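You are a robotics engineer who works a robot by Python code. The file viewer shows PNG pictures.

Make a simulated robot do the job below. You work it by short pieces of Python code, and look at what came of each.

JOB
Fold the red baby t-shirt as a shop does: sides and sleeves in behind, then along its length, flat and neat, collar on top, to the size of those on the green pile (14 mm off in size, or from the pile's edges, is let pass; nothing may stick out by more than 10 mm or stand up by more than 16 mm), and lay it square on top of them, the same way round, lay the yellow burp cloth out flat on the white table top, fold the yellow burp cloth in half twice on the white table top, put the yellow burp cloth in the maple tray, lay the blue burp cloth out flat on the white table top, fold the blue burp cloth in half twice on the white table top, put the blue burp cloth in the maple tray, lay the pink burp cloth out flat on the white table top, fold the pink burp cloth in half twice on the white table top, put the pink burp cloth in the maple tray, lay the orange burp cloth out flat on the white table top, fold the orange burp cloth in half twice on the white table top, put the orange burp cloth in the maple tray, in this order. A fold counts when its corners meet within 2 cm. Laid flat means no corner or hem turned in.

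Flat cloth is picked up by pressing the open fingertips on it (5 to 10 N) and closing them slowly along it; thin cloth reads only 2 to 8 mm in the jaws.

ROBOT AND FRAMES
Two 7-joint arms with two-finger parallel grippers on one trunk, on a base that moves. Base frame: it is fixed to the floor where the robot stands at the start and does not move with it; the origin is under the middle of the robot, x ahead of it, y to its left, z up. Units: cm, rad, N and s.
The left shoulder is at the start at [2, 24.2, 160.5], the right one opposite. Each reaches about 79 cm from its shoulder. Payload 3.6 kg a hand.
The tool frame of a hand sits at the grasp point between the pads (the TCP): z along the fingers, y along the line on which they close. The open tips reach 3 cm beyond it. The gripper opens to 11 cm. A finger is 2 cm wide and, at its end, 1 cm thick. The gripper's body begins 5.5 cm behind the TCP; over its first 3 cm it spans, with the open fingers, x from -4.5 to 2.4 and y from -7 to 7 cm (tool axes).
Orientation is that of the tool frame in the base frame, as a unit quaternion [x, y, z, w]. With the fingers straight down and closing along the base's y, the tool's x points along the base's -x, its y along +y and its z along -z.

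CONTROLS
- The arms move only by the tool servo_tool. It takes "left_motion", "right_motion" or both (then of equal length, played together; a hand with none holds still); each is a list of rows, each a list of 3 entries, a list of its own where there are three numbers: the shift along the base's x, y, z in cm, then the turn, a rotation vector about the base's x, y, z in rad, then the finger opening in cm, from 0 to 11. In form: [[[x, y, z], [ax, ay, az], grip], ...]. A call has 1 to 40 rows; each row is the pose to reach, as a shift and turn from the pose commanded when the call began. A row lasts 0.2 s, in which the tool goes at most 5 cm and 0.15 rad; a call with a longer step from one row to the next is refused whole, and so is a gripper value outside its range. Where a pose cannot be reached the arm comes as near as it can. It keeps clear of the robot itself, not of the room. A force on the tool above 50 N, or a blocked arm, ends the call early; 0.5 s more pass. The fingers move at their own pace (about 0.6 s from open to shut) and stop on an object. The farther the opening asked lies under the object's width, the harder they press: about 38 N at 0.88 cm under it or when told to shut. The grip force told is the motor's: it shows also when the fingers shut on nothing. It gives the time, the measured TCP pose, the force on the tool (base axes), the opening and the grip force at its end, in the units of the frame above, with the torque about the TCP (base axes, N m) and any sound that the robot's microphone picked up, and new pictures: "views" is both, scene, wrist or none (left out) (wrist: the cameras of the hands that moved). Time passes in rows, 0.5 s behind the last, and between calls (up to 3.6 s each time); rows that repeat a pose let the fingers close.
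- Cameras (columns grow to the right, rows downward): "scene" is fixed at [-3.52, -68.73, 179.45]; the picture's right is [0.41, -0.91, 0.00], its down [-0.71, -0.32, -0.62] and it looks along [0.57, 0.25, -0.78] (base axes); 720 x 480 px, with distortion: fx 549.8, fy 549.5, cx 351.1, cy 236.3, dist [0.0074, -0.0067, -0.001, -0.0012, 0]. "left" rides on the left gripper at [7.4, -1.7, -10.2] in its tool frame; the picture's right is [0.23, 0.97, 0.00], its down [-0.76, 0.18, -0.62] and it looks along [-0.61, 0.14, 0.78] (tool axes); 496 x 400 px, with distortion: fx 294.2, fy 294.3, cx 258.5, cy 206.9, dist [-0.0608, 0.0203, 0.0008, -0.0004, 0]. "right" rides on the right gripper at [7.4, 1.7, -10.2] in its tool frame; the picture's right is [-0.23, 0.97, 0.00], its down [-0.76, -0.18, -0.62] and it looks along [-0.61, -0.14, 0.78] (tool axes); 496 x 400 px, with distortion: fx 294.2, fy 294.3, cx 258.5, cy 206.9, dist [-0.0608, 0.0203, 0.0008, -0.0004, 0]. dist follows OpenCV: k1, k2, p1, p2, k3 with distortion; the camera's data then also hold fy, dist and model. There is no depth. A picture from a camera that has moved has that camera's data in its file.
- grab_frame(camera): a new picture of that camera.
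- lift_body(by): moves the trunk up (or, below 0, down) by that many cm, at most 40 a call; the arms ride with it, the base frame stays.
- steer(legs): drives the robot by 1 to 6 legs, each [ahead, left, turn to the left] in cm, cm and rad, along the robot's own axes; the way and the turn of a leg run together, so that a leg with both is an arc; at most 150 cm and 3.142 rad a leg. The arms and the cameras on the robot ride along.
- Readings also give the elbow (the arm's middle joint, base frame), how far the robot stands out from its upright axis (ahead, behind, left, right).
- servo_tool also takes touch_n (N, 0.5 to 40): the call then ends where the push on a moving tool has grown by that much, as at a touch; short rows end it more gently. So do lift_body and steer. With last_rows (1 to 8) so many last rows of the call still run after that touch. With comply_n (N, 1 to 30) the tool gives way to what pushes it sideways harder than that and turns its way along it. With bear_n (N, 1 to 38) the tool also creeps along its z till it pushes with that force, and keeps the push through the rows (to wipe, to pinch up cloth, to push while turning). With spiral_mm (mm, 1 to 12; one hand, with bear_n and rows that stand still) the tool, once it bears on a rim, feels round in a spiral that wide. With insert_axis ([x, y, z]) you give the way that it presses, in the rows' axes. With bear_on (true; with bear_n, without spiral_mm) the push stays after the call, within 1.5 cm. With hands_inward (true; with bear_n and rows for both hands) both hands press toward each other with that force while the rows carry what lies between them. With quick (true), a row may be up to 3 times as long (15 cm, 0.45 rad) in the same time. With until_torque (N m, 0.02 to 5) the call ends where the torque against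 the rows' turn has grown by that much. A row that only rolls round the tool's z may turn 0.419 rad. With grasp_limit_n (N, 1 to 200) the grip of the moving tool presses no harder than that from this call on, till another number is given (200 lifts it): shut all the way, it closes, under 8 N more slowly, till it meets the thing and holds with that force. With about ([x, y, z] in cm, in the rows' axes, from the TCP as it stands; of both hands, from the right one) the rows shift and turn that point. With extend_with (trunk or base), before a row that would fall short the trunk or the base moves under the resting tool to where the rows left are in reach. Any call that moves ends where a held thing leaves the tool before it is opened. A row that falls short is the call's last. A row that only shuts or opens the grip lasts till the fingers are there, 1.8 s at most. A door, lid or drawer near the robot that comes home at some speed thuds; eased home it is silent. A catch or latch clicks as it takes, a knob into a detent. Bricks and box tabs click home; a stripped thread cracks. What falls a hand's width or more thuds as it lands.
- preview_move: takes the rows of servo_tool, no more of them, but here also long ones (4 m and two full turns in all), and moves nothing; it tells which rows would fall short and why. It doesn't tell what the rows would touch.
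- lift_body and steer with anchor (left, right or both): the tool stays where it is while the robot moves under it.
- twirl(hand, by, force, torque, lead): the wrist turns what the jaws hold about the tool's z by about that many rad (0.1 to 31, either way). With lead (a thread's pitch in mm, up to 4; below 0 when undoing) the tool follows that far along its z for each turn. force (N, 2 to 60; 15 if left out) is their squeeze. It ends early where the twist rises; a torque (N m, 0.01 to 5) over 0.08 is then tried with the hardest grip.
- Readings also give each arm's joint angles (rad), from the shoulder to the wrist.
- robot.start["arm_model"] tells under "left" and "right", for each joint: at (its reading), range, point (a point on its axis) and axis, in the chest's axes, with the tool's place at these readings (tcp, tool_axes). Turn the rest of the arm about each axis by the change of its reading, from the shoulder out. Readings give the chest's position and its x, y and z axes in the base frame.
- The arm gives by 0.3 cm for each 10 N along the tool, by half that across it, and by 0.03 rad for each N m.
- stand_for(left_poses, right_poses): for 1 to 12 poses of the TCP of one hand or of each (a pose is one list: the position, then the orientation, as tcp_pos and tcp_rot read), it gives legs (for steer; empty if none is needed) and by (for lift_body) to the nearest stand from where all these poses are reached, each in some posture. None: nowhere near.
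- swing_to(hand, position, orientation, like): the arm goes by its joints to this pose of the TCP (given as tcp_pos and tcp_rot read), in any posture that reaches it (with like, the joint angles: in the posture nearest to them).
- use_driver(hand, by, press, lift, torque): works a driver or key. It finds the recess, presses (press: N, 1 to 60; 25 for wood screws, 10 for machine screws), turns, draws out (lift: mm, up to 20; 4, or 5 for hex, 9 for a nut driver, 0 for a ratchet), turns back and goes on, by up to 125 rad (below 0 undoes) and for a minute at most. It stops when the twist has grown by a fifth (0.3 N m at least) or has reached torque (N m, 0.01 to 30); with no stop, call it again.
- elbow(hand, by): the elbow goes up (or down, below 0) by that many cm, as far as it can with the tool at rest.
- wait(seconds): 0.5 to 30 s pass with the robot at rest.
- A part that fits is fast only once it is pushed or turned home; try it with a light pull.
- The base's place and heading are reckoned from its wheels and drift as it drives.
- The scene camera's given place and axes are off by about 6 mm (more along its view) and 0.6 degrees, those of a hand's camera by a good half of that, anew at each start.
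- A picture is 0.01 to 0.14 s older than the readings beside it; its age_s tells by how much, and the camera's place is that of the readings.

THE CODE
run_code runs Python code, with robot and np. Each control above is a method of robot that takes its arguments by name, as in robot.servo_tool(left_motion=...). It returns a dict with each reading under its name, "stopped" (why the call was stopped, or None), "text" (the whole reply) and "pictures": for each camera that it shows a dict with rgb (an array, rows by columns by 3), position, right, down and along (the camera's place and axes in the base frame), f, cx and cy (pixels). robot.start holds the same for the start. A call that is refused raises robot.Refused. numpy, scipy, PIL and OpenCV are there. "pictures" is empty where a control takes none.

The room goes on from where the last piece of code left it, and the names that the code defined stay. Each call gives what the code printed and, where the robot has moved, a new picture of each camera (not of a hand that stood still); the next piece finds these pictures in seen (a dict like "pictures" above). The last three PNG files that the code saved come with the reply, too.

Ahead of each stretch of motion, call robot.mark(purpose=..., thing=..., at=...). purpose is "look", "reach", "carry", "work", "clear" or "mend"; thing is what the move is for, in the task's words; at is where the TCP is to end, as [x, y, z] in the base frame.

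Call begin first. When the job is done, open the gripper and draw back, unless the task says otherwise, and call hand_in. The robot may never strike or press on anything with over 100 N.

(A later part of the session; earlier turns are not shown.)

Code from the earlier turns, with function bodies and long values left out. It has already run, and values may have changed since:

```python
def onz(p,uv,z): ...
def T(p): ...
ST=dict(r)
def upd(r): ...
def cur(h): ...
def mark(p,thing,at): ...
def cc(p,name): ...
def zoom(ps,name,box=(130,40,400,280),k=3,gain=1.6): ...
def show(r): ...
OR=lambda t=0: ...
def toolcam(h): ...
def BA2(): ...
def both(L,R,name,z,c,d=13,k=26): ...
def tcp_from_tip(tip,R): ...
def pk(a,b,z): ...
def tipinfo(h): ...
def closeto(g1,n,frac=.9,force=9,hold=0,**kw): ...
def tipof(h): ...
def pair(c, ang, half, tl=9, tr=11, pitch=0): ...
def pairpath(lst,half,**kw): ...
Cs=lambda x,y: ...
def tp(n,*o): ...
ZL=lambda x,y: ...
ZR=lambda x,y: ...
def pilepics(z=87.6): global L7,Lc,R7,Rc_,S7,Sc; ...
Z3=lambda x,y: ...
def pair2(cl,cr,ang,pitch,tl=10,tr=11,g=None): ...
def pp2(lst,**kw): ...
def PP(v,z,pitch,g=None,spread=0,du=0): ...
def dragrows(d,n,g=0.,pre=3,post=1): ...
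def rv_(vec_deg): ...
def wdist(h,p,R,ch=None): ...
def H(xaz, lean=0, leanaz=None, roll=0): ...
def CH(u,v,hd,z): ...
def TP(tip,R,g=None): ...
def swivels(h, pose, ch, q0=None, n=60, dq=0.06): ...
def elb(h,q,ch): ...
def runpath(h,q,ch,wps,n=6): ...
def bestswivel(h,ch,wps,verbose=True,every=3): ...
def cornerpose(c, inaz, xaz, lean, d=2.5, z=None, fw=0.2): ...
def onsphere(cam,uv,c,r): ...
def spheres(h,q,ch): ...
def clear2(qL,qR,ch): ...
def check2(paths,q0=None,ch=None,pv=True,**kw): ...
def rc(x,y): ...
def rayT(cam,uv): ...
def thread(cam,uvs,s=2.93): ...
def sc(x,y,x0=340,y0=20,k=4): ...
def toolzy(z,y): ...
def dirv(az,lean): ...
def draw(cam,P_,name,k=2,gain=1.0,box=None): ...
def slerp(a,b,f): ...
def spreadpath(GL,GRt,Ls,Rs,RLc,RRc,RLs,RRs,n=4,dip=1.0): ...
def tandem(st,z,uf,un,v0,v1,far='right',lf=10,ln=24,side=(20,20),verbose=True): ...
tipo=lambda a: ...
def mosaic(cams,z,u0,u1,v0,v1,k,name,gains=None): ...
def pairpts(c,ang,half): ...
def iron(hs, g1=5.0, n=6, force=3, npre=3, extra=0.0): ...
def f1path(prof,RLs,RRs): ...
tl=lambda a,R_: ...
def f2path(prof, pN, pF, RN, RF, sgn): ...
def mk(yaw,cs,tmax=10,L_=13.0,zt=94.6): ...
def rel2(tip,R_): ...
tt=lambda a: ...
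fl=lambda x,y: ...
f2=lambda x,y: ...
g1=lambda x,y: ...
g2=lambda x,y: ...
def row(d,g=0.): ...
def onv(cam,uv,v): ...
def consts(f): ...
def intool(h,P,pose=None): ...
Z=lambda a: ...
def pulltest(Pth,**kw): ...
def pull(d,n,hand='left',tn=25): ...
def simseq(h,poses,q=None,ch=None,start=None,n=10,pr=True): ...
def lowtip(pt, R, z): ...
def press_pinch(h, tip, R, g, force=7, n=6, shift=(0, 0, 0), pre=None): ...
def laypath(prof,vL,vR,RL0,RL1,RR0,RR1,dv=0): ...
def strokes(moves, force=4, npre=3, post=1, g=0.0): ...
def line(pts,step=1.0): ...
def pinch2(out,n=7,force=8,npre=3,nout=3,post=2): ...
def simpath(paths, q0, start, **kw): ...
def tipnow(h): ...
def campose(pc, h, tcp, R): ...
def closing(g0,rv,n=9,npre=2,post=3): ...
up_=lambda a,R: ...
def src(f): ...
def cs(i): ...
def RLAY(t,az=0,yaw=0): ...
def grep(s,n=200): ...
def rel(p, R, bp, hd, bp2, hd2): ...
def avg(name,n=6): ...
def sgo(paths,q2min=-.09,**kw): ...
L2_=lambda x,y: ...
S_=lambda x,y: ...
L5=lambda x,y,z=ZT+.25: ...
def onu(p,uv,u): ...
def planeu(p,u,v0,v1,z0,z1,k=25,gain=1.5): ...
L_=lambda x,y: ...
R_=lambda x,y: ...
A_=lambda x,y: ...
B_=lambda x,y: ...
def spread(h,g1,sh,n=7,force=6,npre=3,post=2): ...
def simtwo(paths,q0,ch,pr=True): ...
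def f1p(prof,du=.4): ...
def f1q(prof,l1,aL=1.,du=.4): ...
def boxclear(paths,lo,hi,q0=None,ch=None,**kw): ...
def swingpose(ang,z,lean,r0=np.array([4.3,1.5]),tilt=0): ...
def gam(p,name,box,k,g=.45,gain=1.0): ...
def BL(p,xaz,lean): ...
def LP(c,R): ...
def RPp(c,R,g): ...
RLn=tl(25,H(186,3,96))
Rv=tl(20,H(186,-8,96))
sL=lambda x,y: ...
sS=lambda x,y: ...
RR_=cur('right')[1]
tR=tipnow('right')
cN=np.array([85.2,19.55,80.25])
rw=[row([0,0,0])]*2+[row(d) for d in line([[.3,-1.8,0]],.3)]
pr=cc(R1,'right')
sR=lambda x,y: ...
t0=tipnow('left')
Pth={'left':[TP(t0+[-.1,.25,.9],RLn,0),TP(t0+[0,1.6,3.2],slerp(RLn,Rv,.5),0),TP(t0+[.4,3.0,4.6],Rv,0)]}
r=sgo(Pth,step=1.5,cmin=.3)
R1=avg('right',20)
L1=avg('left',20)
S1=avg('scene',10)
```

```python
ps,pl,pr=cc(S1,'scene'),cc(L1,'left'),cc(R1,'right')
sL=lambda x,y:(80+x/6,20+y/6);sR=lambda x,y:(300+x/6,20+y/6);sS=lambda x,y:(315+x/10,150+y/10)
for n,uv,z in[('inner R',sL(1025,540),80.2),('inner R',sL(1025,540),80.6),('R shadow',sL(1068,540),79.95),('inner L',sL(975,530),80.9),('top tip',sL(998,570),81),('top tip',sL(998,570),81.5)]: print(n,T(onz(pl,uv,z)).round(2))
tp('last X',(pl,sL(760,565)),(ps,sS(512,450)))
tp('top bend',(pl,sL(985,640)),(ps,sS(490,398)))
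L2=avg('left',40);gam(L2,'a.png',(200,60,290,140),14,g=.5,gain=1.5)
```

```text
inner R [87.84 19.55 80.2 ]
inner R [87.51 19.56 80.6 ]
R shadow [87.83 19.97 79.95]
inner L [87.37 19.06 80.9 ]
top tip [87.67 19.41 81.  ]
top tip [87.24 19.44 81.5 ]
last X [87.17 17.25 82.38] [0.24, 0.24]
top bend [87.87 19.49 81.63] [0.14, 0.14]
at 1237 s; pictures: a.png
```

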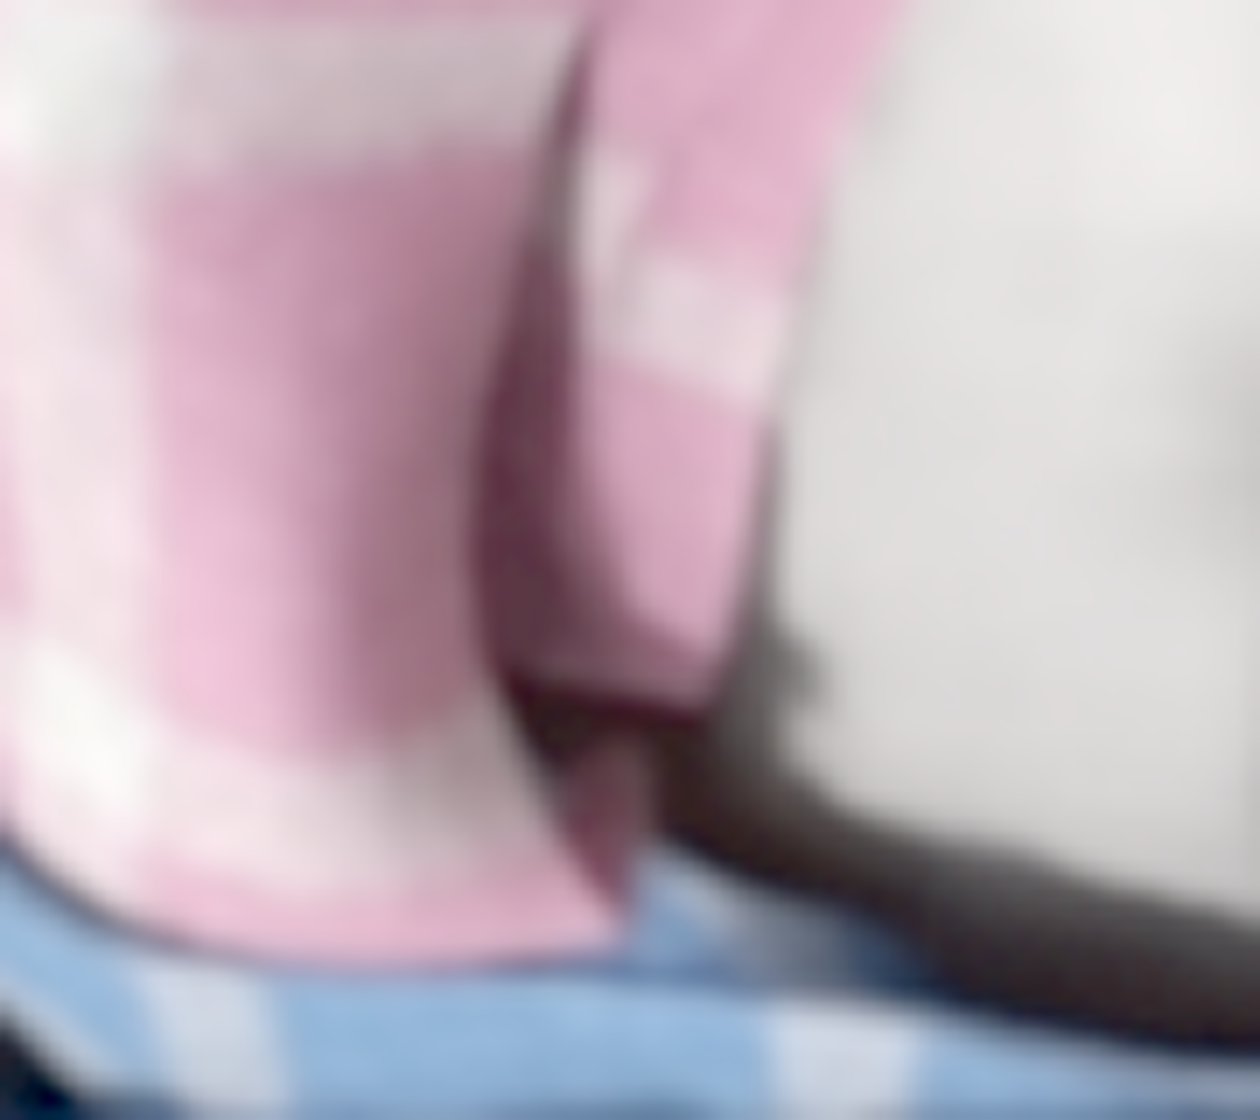

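```python
mark('work','pink burp cloth',[85.0,17.8,83.3])
cN=np.array([85.7,18.7,80.22])
Pth={'left':[LP(cN+[0,1.6,2.2],slerp(cur('left')[1],RLn,.6)),LP(cN+[0,.6,.9],RLn),LP(cN+[0,.15,.45],RLn),LP(cN+[0,0,.05],RLn)]}
r=sgo(Pth,step=1.2,cmin=.3)
L1=avg('left',12);gam(L1,'b.png',(170,80,340,220),7,g=.55,gain=1.6)
rw=[row([0,0,0])]*2+[row(d) for d in line([[.15,-1.8,0]],.25)]
r=upd(robot.servo_tool(left_motion=rw,bear_n=4,views='none'));show(r)
R1=avg('right',20);gam(R1,'a.png',(300,20,496,200),6,g=.5,gain=1.4);zoom([avg('scene',10)],'c.png',box=(315,150,405,240),k=10,gain=1.8)
```

```text
t=1238.6 stopped: None
  > stops so far: 4, the hardest at 51 N
  left [85.29 19.38 83.39] z [ 0.41  0.05 -0.91] F [-0.26  0.18  0.8 ] op 0.01 29.5 elb [51.93 31.89 97.52] q [ 0.45  0.28 -0.79  1.72  0.72 -1.71  1.15]
  right [93.51 13.27 82.92] z [ 0.02  0.77 -0.64] F [-0.61 -1.7   4.2 ] op 9.94 0.1 elb [ 79.93 -24.84 105.27] q [ 0.91  0.33 -1.32  1.17  1.72 -0.61 -0.72]
t=1241.1 stopped: None
  > stops so far: 4, the hardest at 51 N
  left [85.42 17.74 83.16] z [ 0.42  0.05 -0.91] F [-0.23  1.32  3.5 ] op 0.01 29.8 elb [51.9  30.52 96.91] q [ 0.45  0.24 -0.81  1.71  0.69 -1.72  1.17]
  right [93.49 13.27 82.93] z [ 0.02  0.77 -0.64] F [ 0.13 -1.02  5.2 ] op 9.93 0.0 elb [ 79.93 -24.84 105.27] q [ 0.91  0.33 -1.32  1.17  1.72 -0.61 -0.72]
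at 1241 s; pictures: scene, left, b.png, a.png, c.png
```

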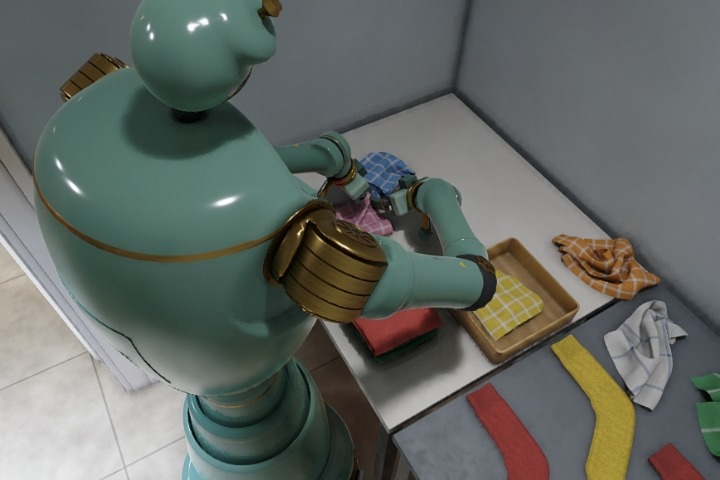

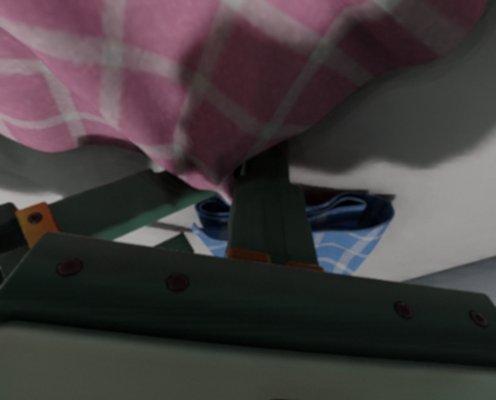

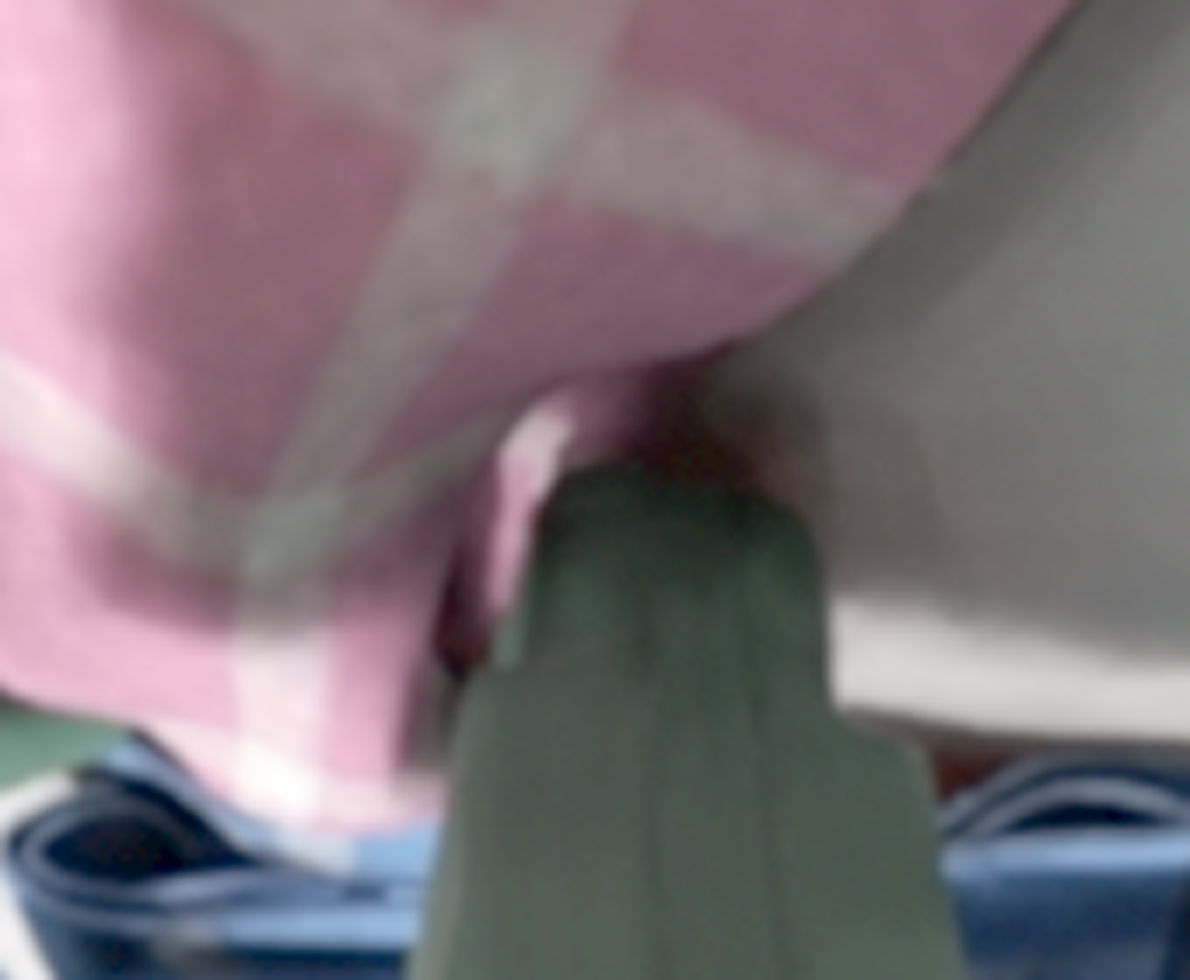

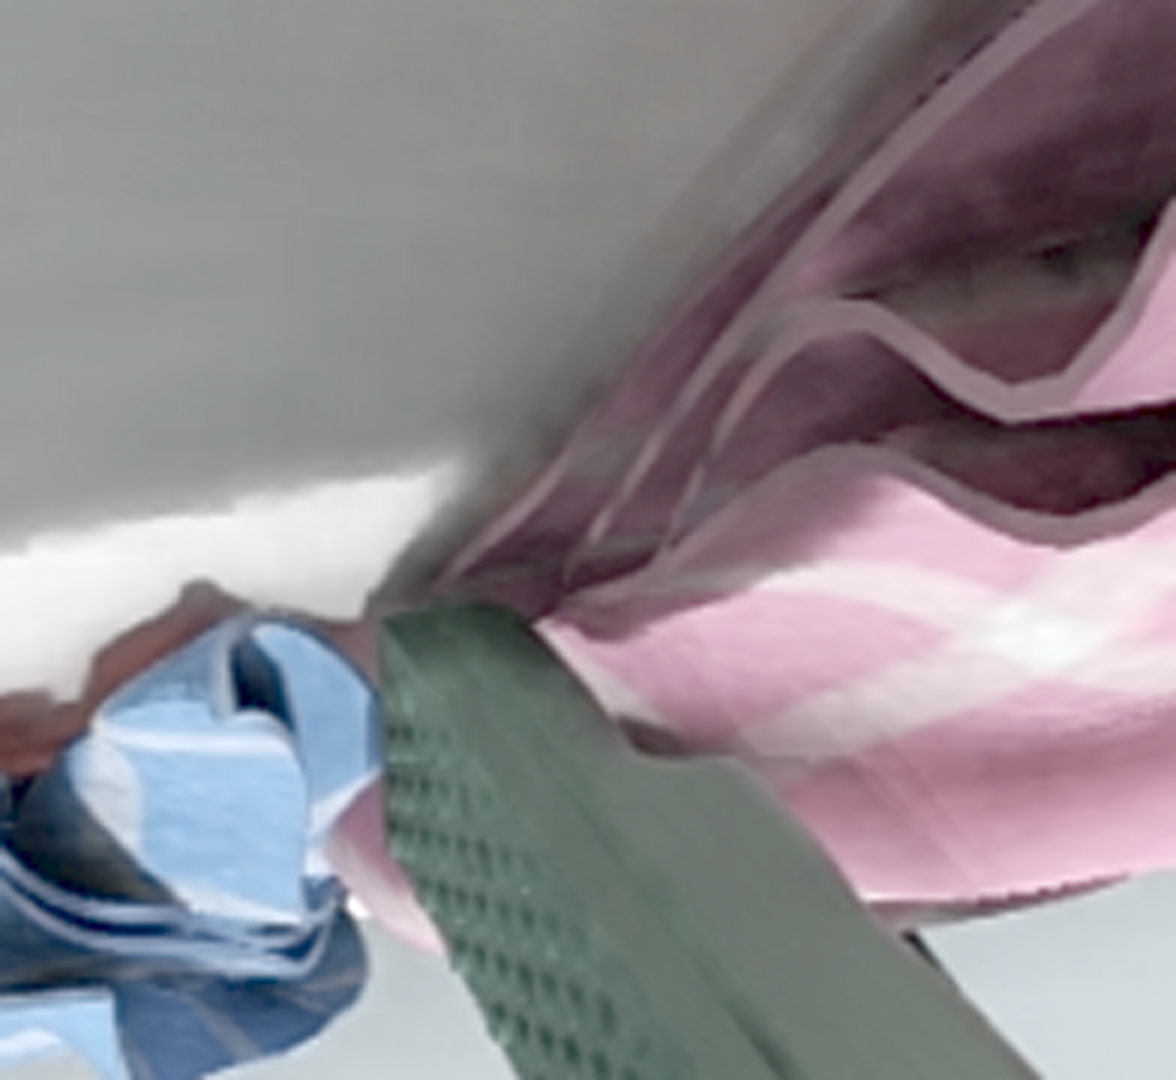

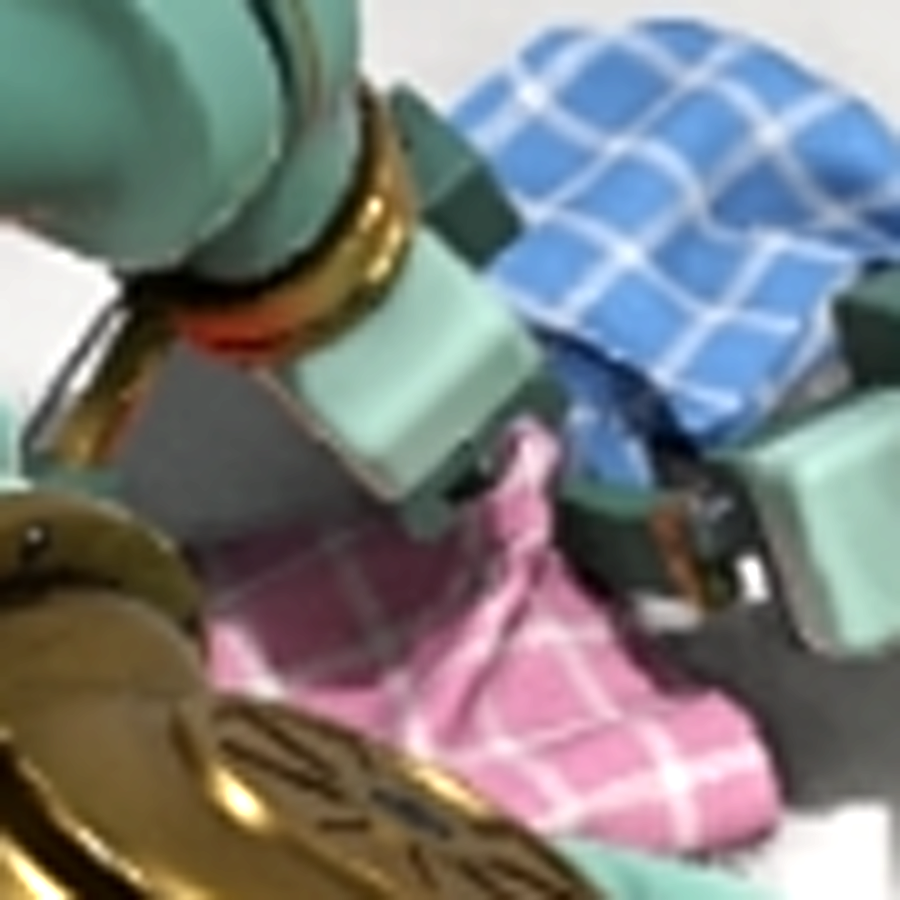

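```python
mark('clear','pink burp cloth',[86,21.5,88])
t0=tipnow('left')
Pth={'left':[TP(t0+[-.1,.15,.9],RLn,0),TP(t0+[0,1.6,3.2],slerp(RLn,Rv,.5),0),TP(t0+[.4,3.6,4.6],Rv,0)]}
r=sgo(Pth,step=1.5,cmin=.0)
R1=avg('right',20);gam(R1,'a.png',(300,20,496,200),6,g=.55,gain=1.3);L1=avg('left',30);gam(L1,'b.png',(140,40,300,160),9,g=.55,gain=1.6);S1=avg('scene',10);zoom([S1],'c.png',box=(315,150,405,240),k=10,gain=1.8)
```

```text
t=1243.1 stopped: None
  > stops so far: 4, the hardest at 51 N
  left [86.01 21.82 87.51] z [ 0.35 -0.14 -0.93] F [-0.2  0.1  1. ] op 0.01 29.6 elb [52.8  33.84 98.8 ] q [ 0.5   0.33 -0.63  1.76  1.07 -1.81  1.04]
  right [93.5  13.28 82.92] z [ 0.02  0.77 -0.64] F [-0.17 -1.12  5.2 ] op 9.94 0.1 elb [ 79.93 -24.84 105.27] q [ 0.91  0.33 -1.32  1.17  1.72 -0.61 -0.72]
at 1243 s; pictures: scene, left, a.png, b.png, c.png
```

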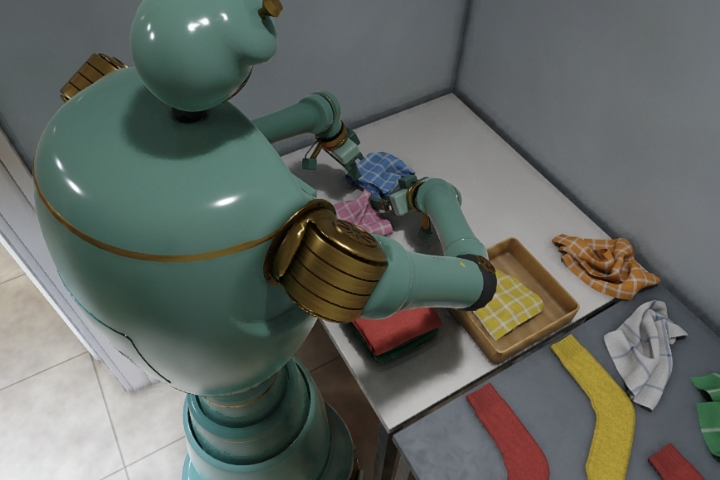

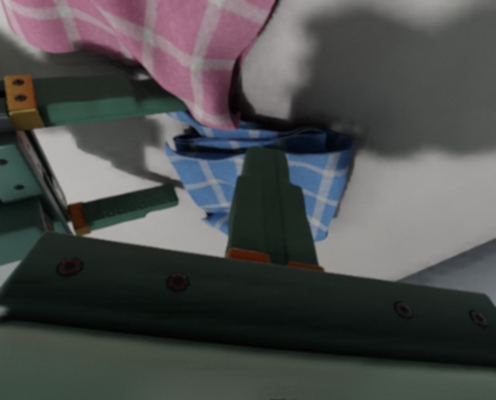

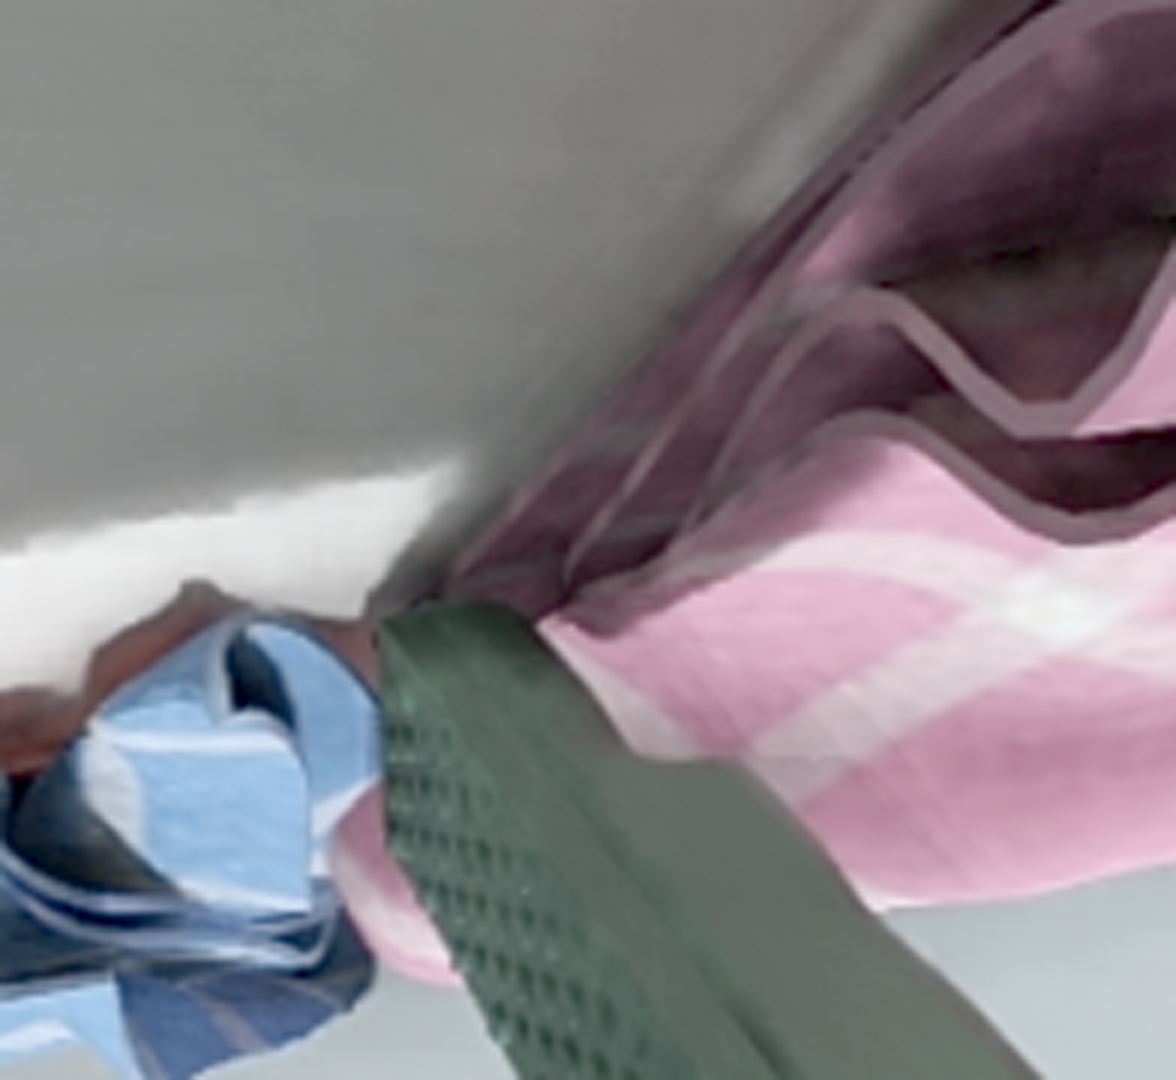

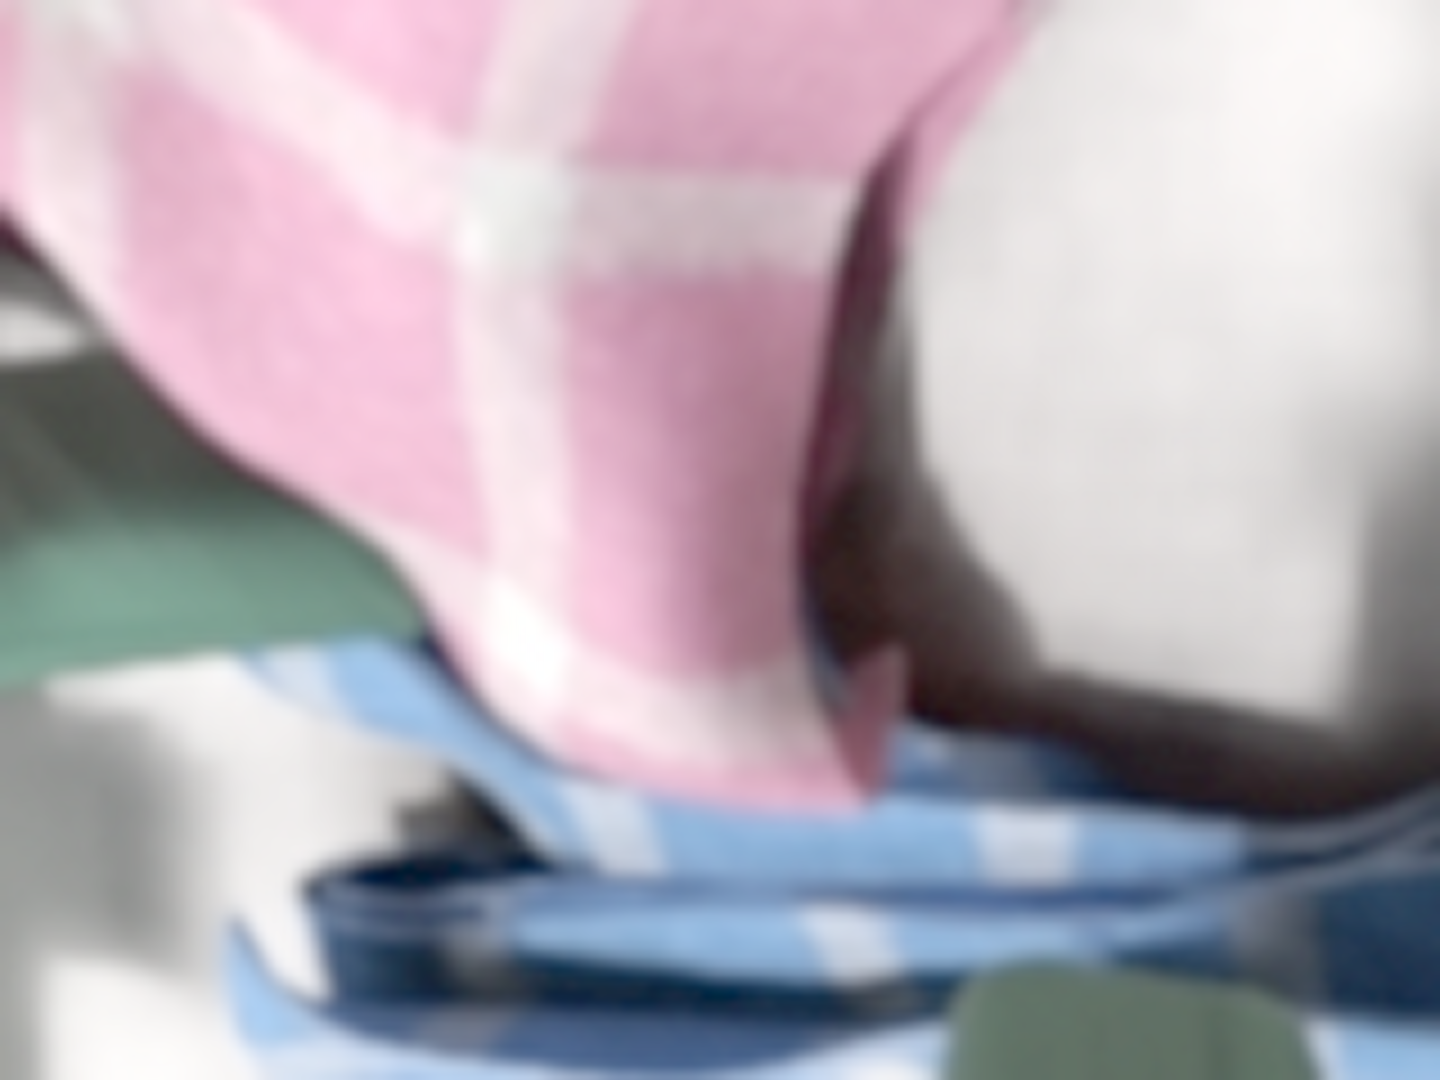

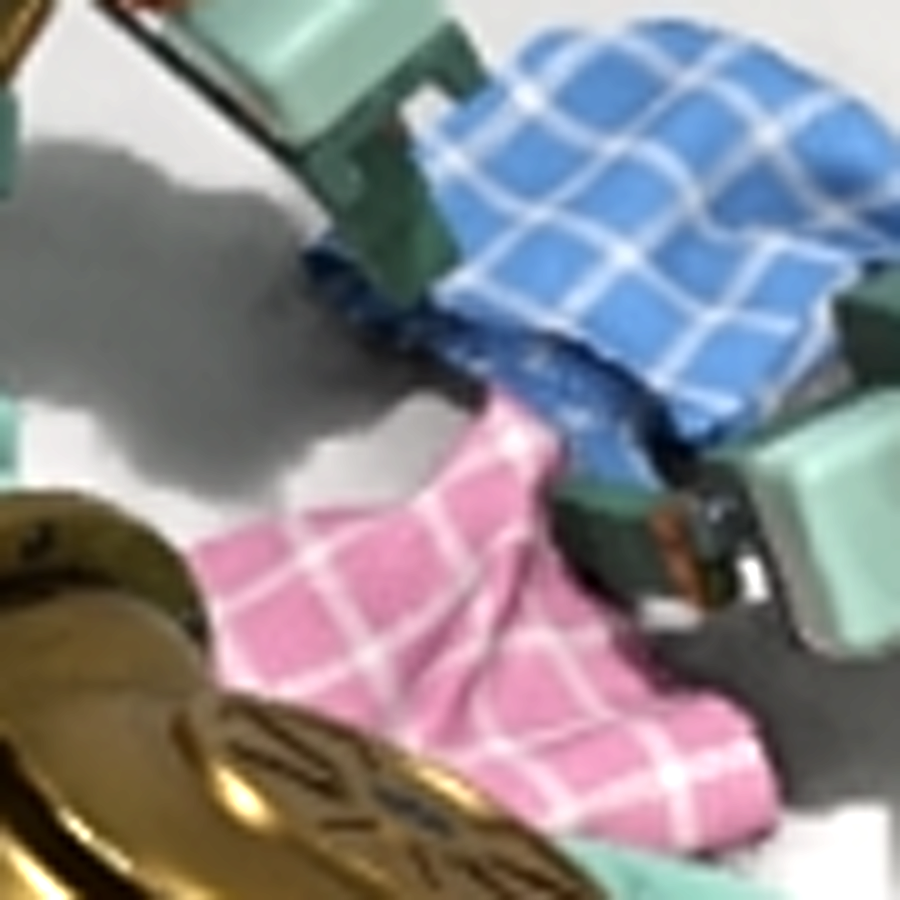

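```python
pl=cc(L1,'left');sL=lambda x,y:(140+x/9,40+y/9)
for n,uv,z in[('R hem',sL(915,200),80.2),('R hem',sL(850,440),80.3),('R hem end',sL(812,530),80.3),('top tip',sL(900,650),81),('top tip',sL(900,650),81.5)]: print(n,T(onz(pl,uv,z)).round(2))
mark('clear','pink burp cloth',[95,8,87])
t0=tipnow('right');RR_=cur('right')[1];RO2=H(-55,-32)
Pth={'right':[TP(t0+[.5,-.4,.9],RR_,10),TP(t0+[1.2,-3,2.6],slerp(RR_,RO2,.5),10),TP([93.5,9.5,84.3],RO2,10)]}
check2(Pth,pv=False,step=1.5)
r=sgo(Pth,step=1.5,cmin=.3)
R1=avg('right',30);gam(R1,'a.png',(200,100,380,240),8,g=.55,gain=1.3);L1=avg('left',30);gam(L1,'b.png',(120,40,300,160),8,g=.55,gain=1.6);S1=avg('scene',10);zoom([S1],'c.png',box=(315,150,405,240),k=10,gain=1.8)
```

```text
R hem [85.18 18.59 80.2 ]
R hem [86.9  18.57 80.3 ]
R hem end [87.7  18.47 80.3 ]
top tip [87.8  19.32 81.  ]
top tip [87.36 19.36 81.5 ]
  right q_end [ 1.15  0.29 -1.38  1.01  2.08 -1.37 -0.96] elb [ 83.4 -22.3 110.8] | arm max v 16.7, elbow min z 105.3, q2min 0.29 q4min 1.01 q6 -1.37..-0.62 err 0.0
  clearance 6.7 (23, 23) row 0
t=1245.2 stopped: None
  > stops so far: 4, the hardest at 51 N
  left [86.03 21.82 87.48] z [ 0.35 -0.14 -0.93] F [ 0.02  0.14 -0.1 ] op 0.01 28.7 elb [52.8  33.84 98.8 ] q [ 0.5   0.32 -0.63  1.76  1.07 -1.81  1.04]
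  right [94.26  8.2  86.6 ] z [-0.3   0.44 -0.85] F [ 0.4 -0.2 -0.1] op 9.94 0.1 elb [ 83.42 -22.84 110.41] q [ 1.14  0.29 -1.37  1.02  2.05 -1.36 -0.95]
at 1245 s; pictures: scene, right, a.png, b.png, c.png
```

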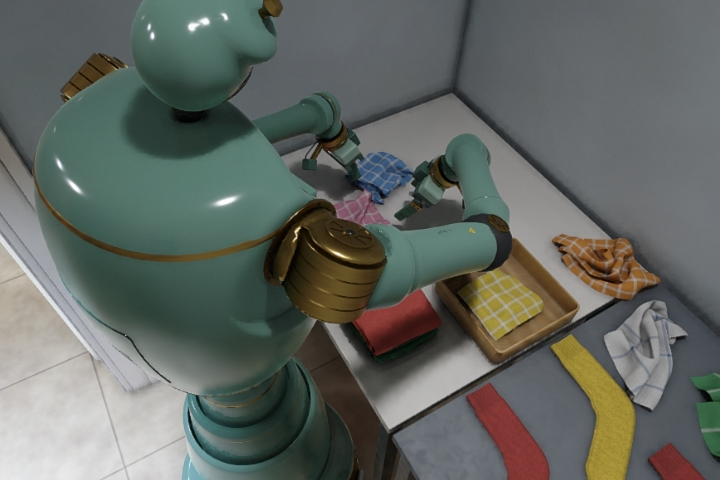

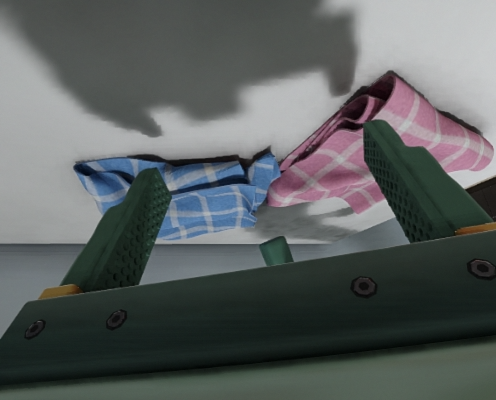

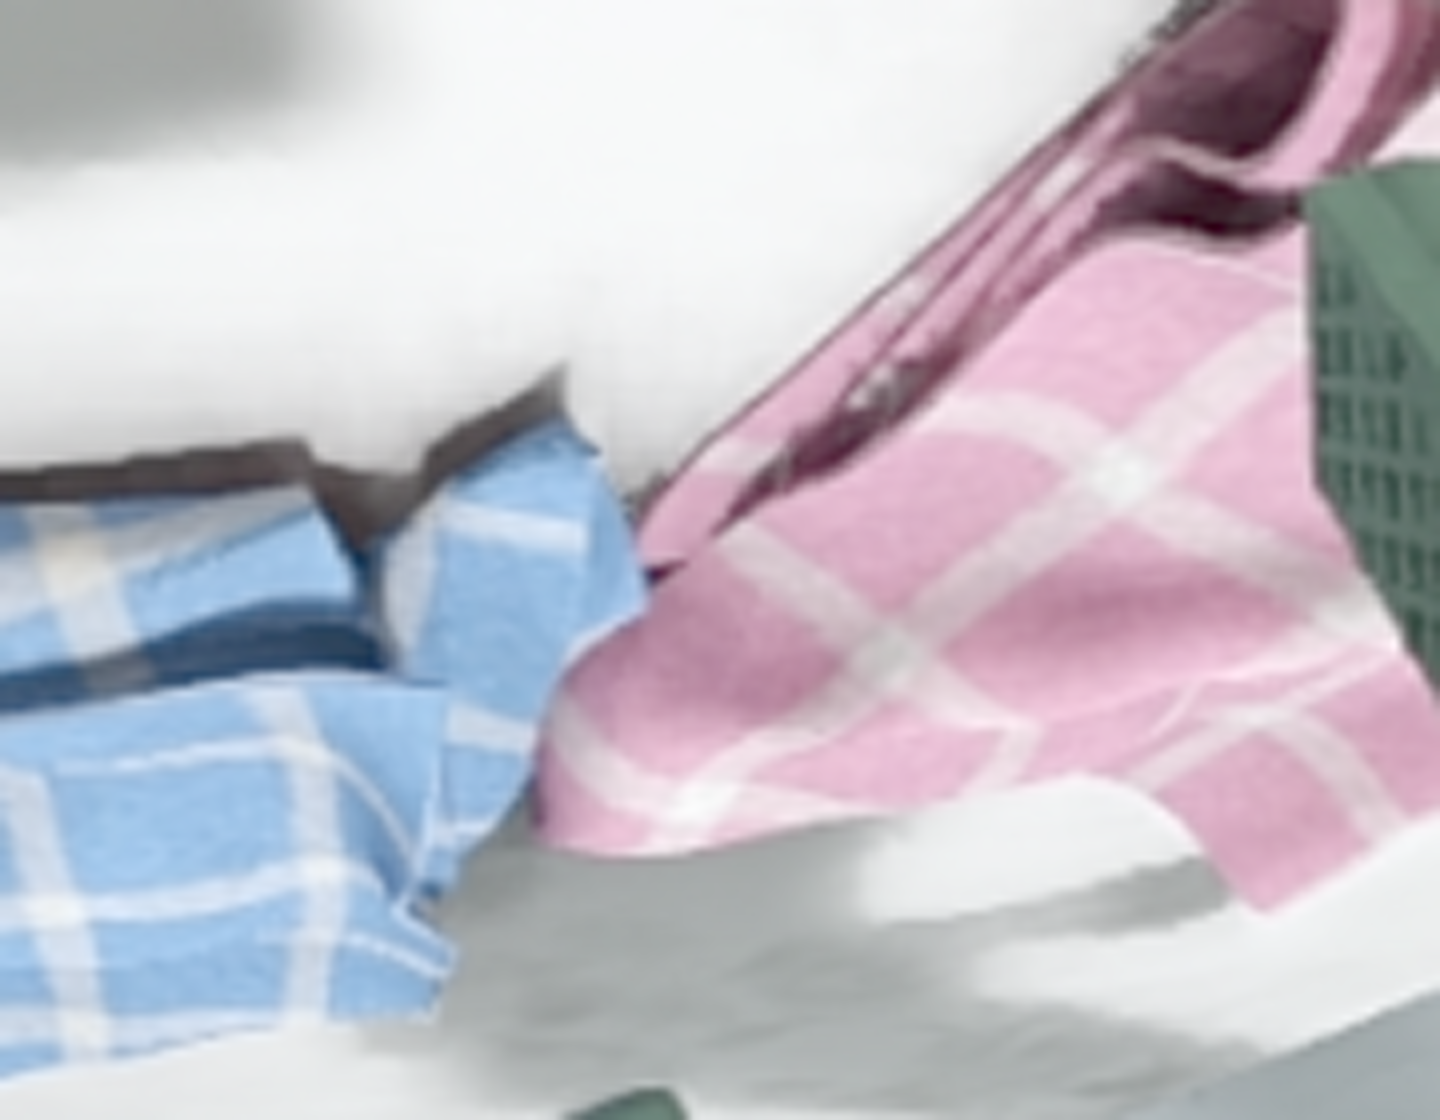

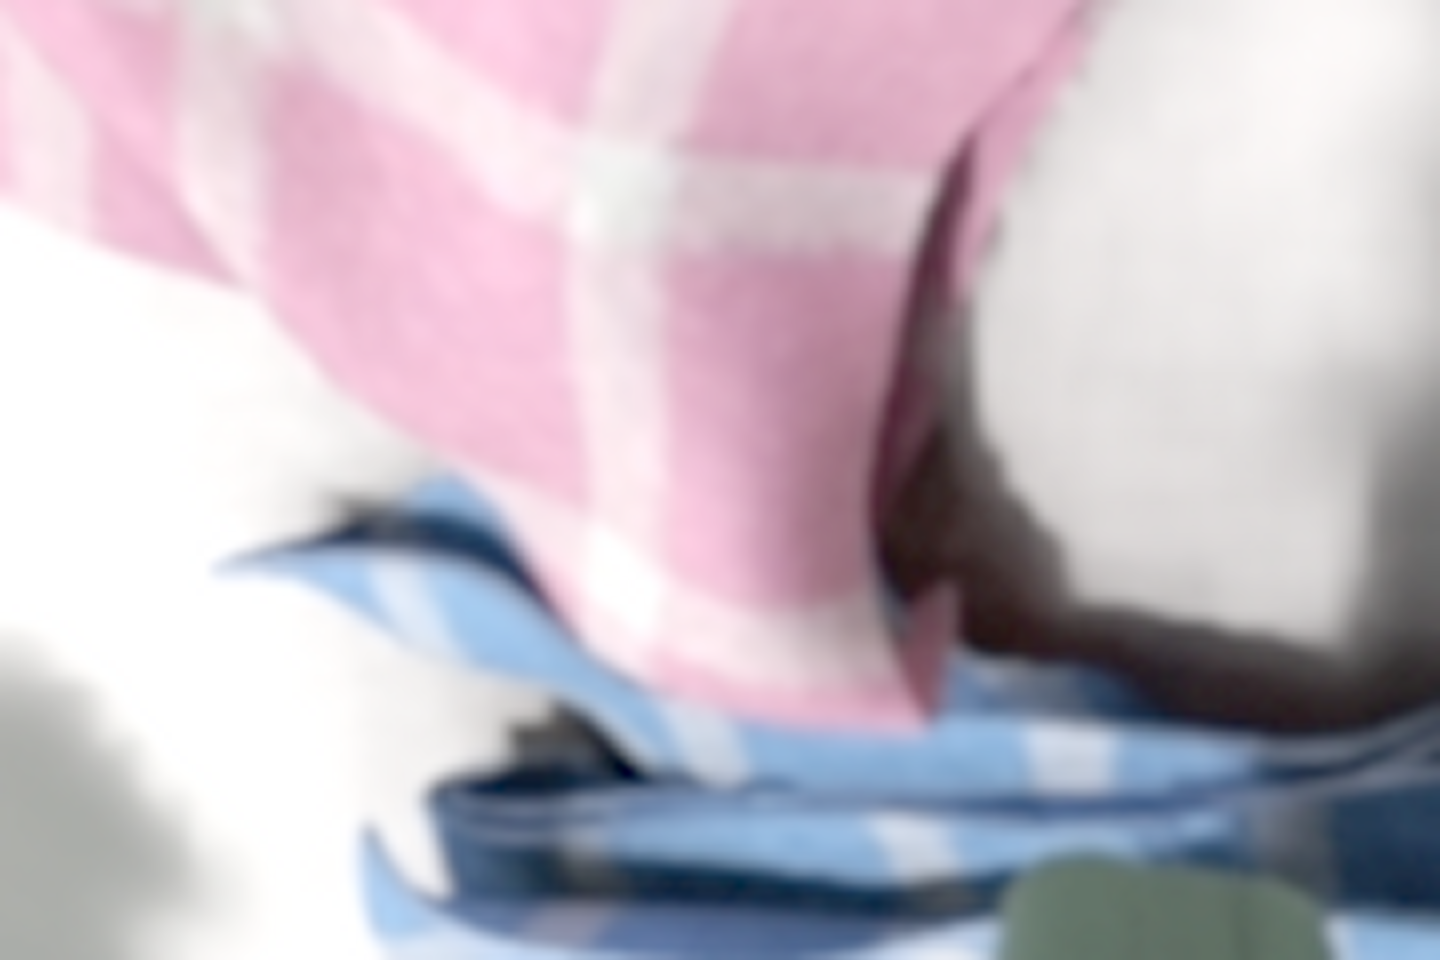

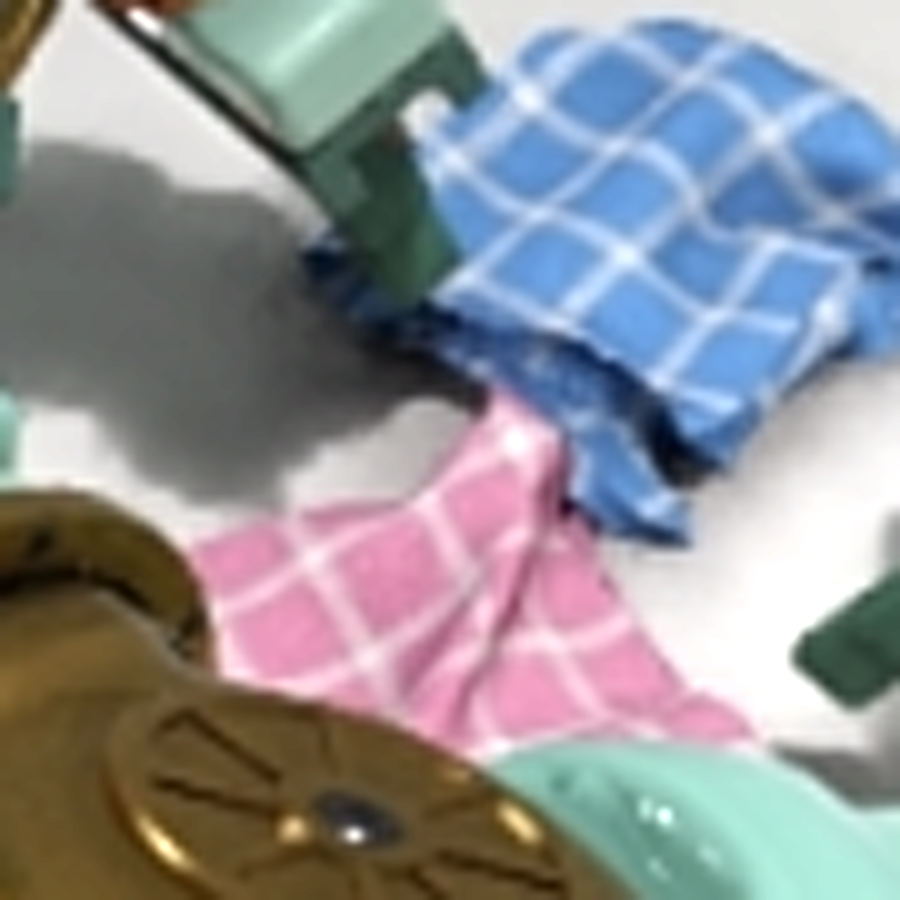

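```python
ps,pl,pr=cc(S1,'scene'),cc(L1,'left'),cc(R1,'right')
sL=lambda x,y:(120+x/8,40+y/8);sR=lambda x,y:(200+x/8,100+y/8);sS=lambda x,y:(315+x/10,150+y/10)
for n,uv,z in[('bottom corner?',sR(625,560),80.15),('bottom side hem',sR(670,565),80.15),('bottom stripe1',sR(705,455),80.15),('bottom stripe2',sR(885,295),80.15),('R stripe',sR(850,400),80.45),('R stripe',sR(1050,180),80.45),('R stripe0?',sR(770,475),80.45)]: print(n,T(onz(pr,uv,z)).round(2))
tp('last X',(pl,sL(625,565)),(ps,sS(512,442)),(pr,sR(700,800)))
tp('top bend',(pl,sL(930,728)),(ps,sS(500,388)))
tp('blue corner',(pl,sL(215,570)),(ps,sS(690,540)),(pr,sR(560,420)))
for n,uv,z in[('R hem',sL(965,300),80.2),('R hem',sL(925,440),80.3),('R hem end',sL(885,520),80.3),('top tip',sL(950,582),81),('top tip',sL(950,582),80.5),('top tip',sL(950,582),81.5)]: print(n,T(onz(pl,uv,z)).round(2))
gam(avg('left',60),'a.png',(215,55,265,140),13,g=.4,gain=2)
```

```text
bottom corner? [87.89 17.   80.15]
bottom side hem [87.36 17.   80.15]
bottom stripe1 [88.13 14.87 80.15]
bottom stripe2 [87.92 12.03 80.15]
R stripe [87.59 13.21 80.45]
R stripe [87.83  9.9  80.45]
R stripe0? [87.61 14.6  80.45]
last X [87.16 17.25 82.63] [0.12, 0.22, 0.11]
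top bend [88.13 19.43 81.98] [0.2, 0.2]
blue corner [90.22 13.58 80.92] [0.29, 0.36, 0.21]
R hem [86.1  18.75 80.2 ]
R hem [87.28 18.73 80.3 ]
R hem end [88.13 18.58 80.3 ]
top tip [87.87 19.26 81.  ]
top tip [88.3  19.21 80.5 ]
top tip [87.43 19.3  81.5 ]
at 1245 s; pictures: a.png
```

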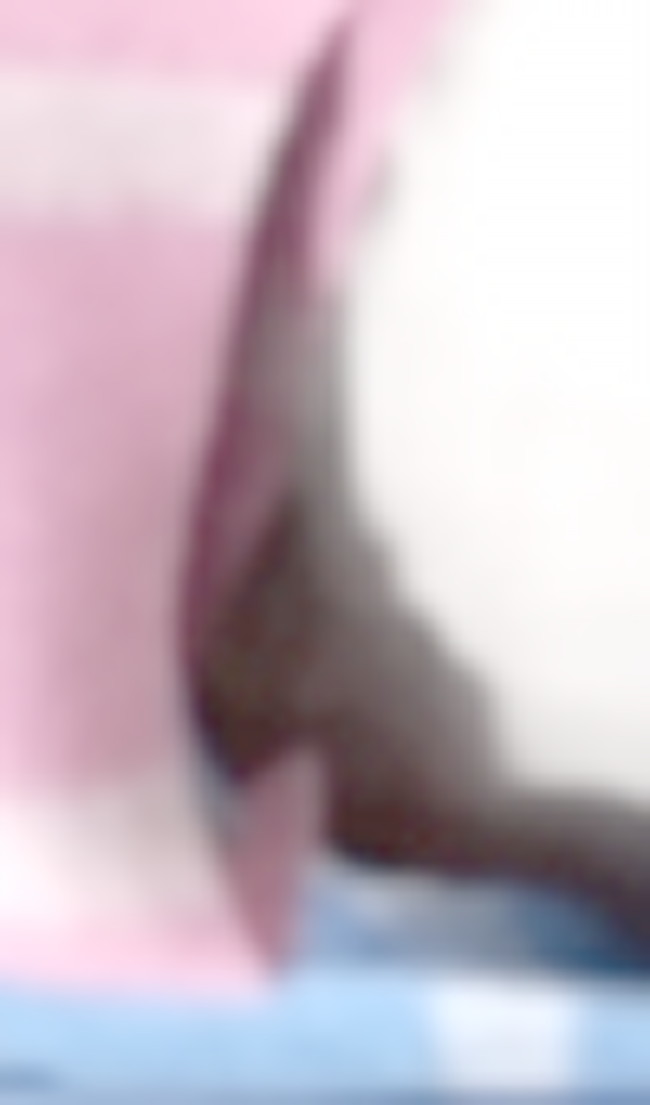

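```python
gam(R1,'a.png',(60,135,300,250),6,g=.55,gain=1.4);gam(L1,'b.png',(150,90,370,250),6,g=.55,gain=1.7);S2=avg('scene',30);zoom([S2],'c.png',box=(340,145,425,210),k=15,gain=1.8)
```

```text
at 1245 s; pictures: a.png, b.png, c.png
```

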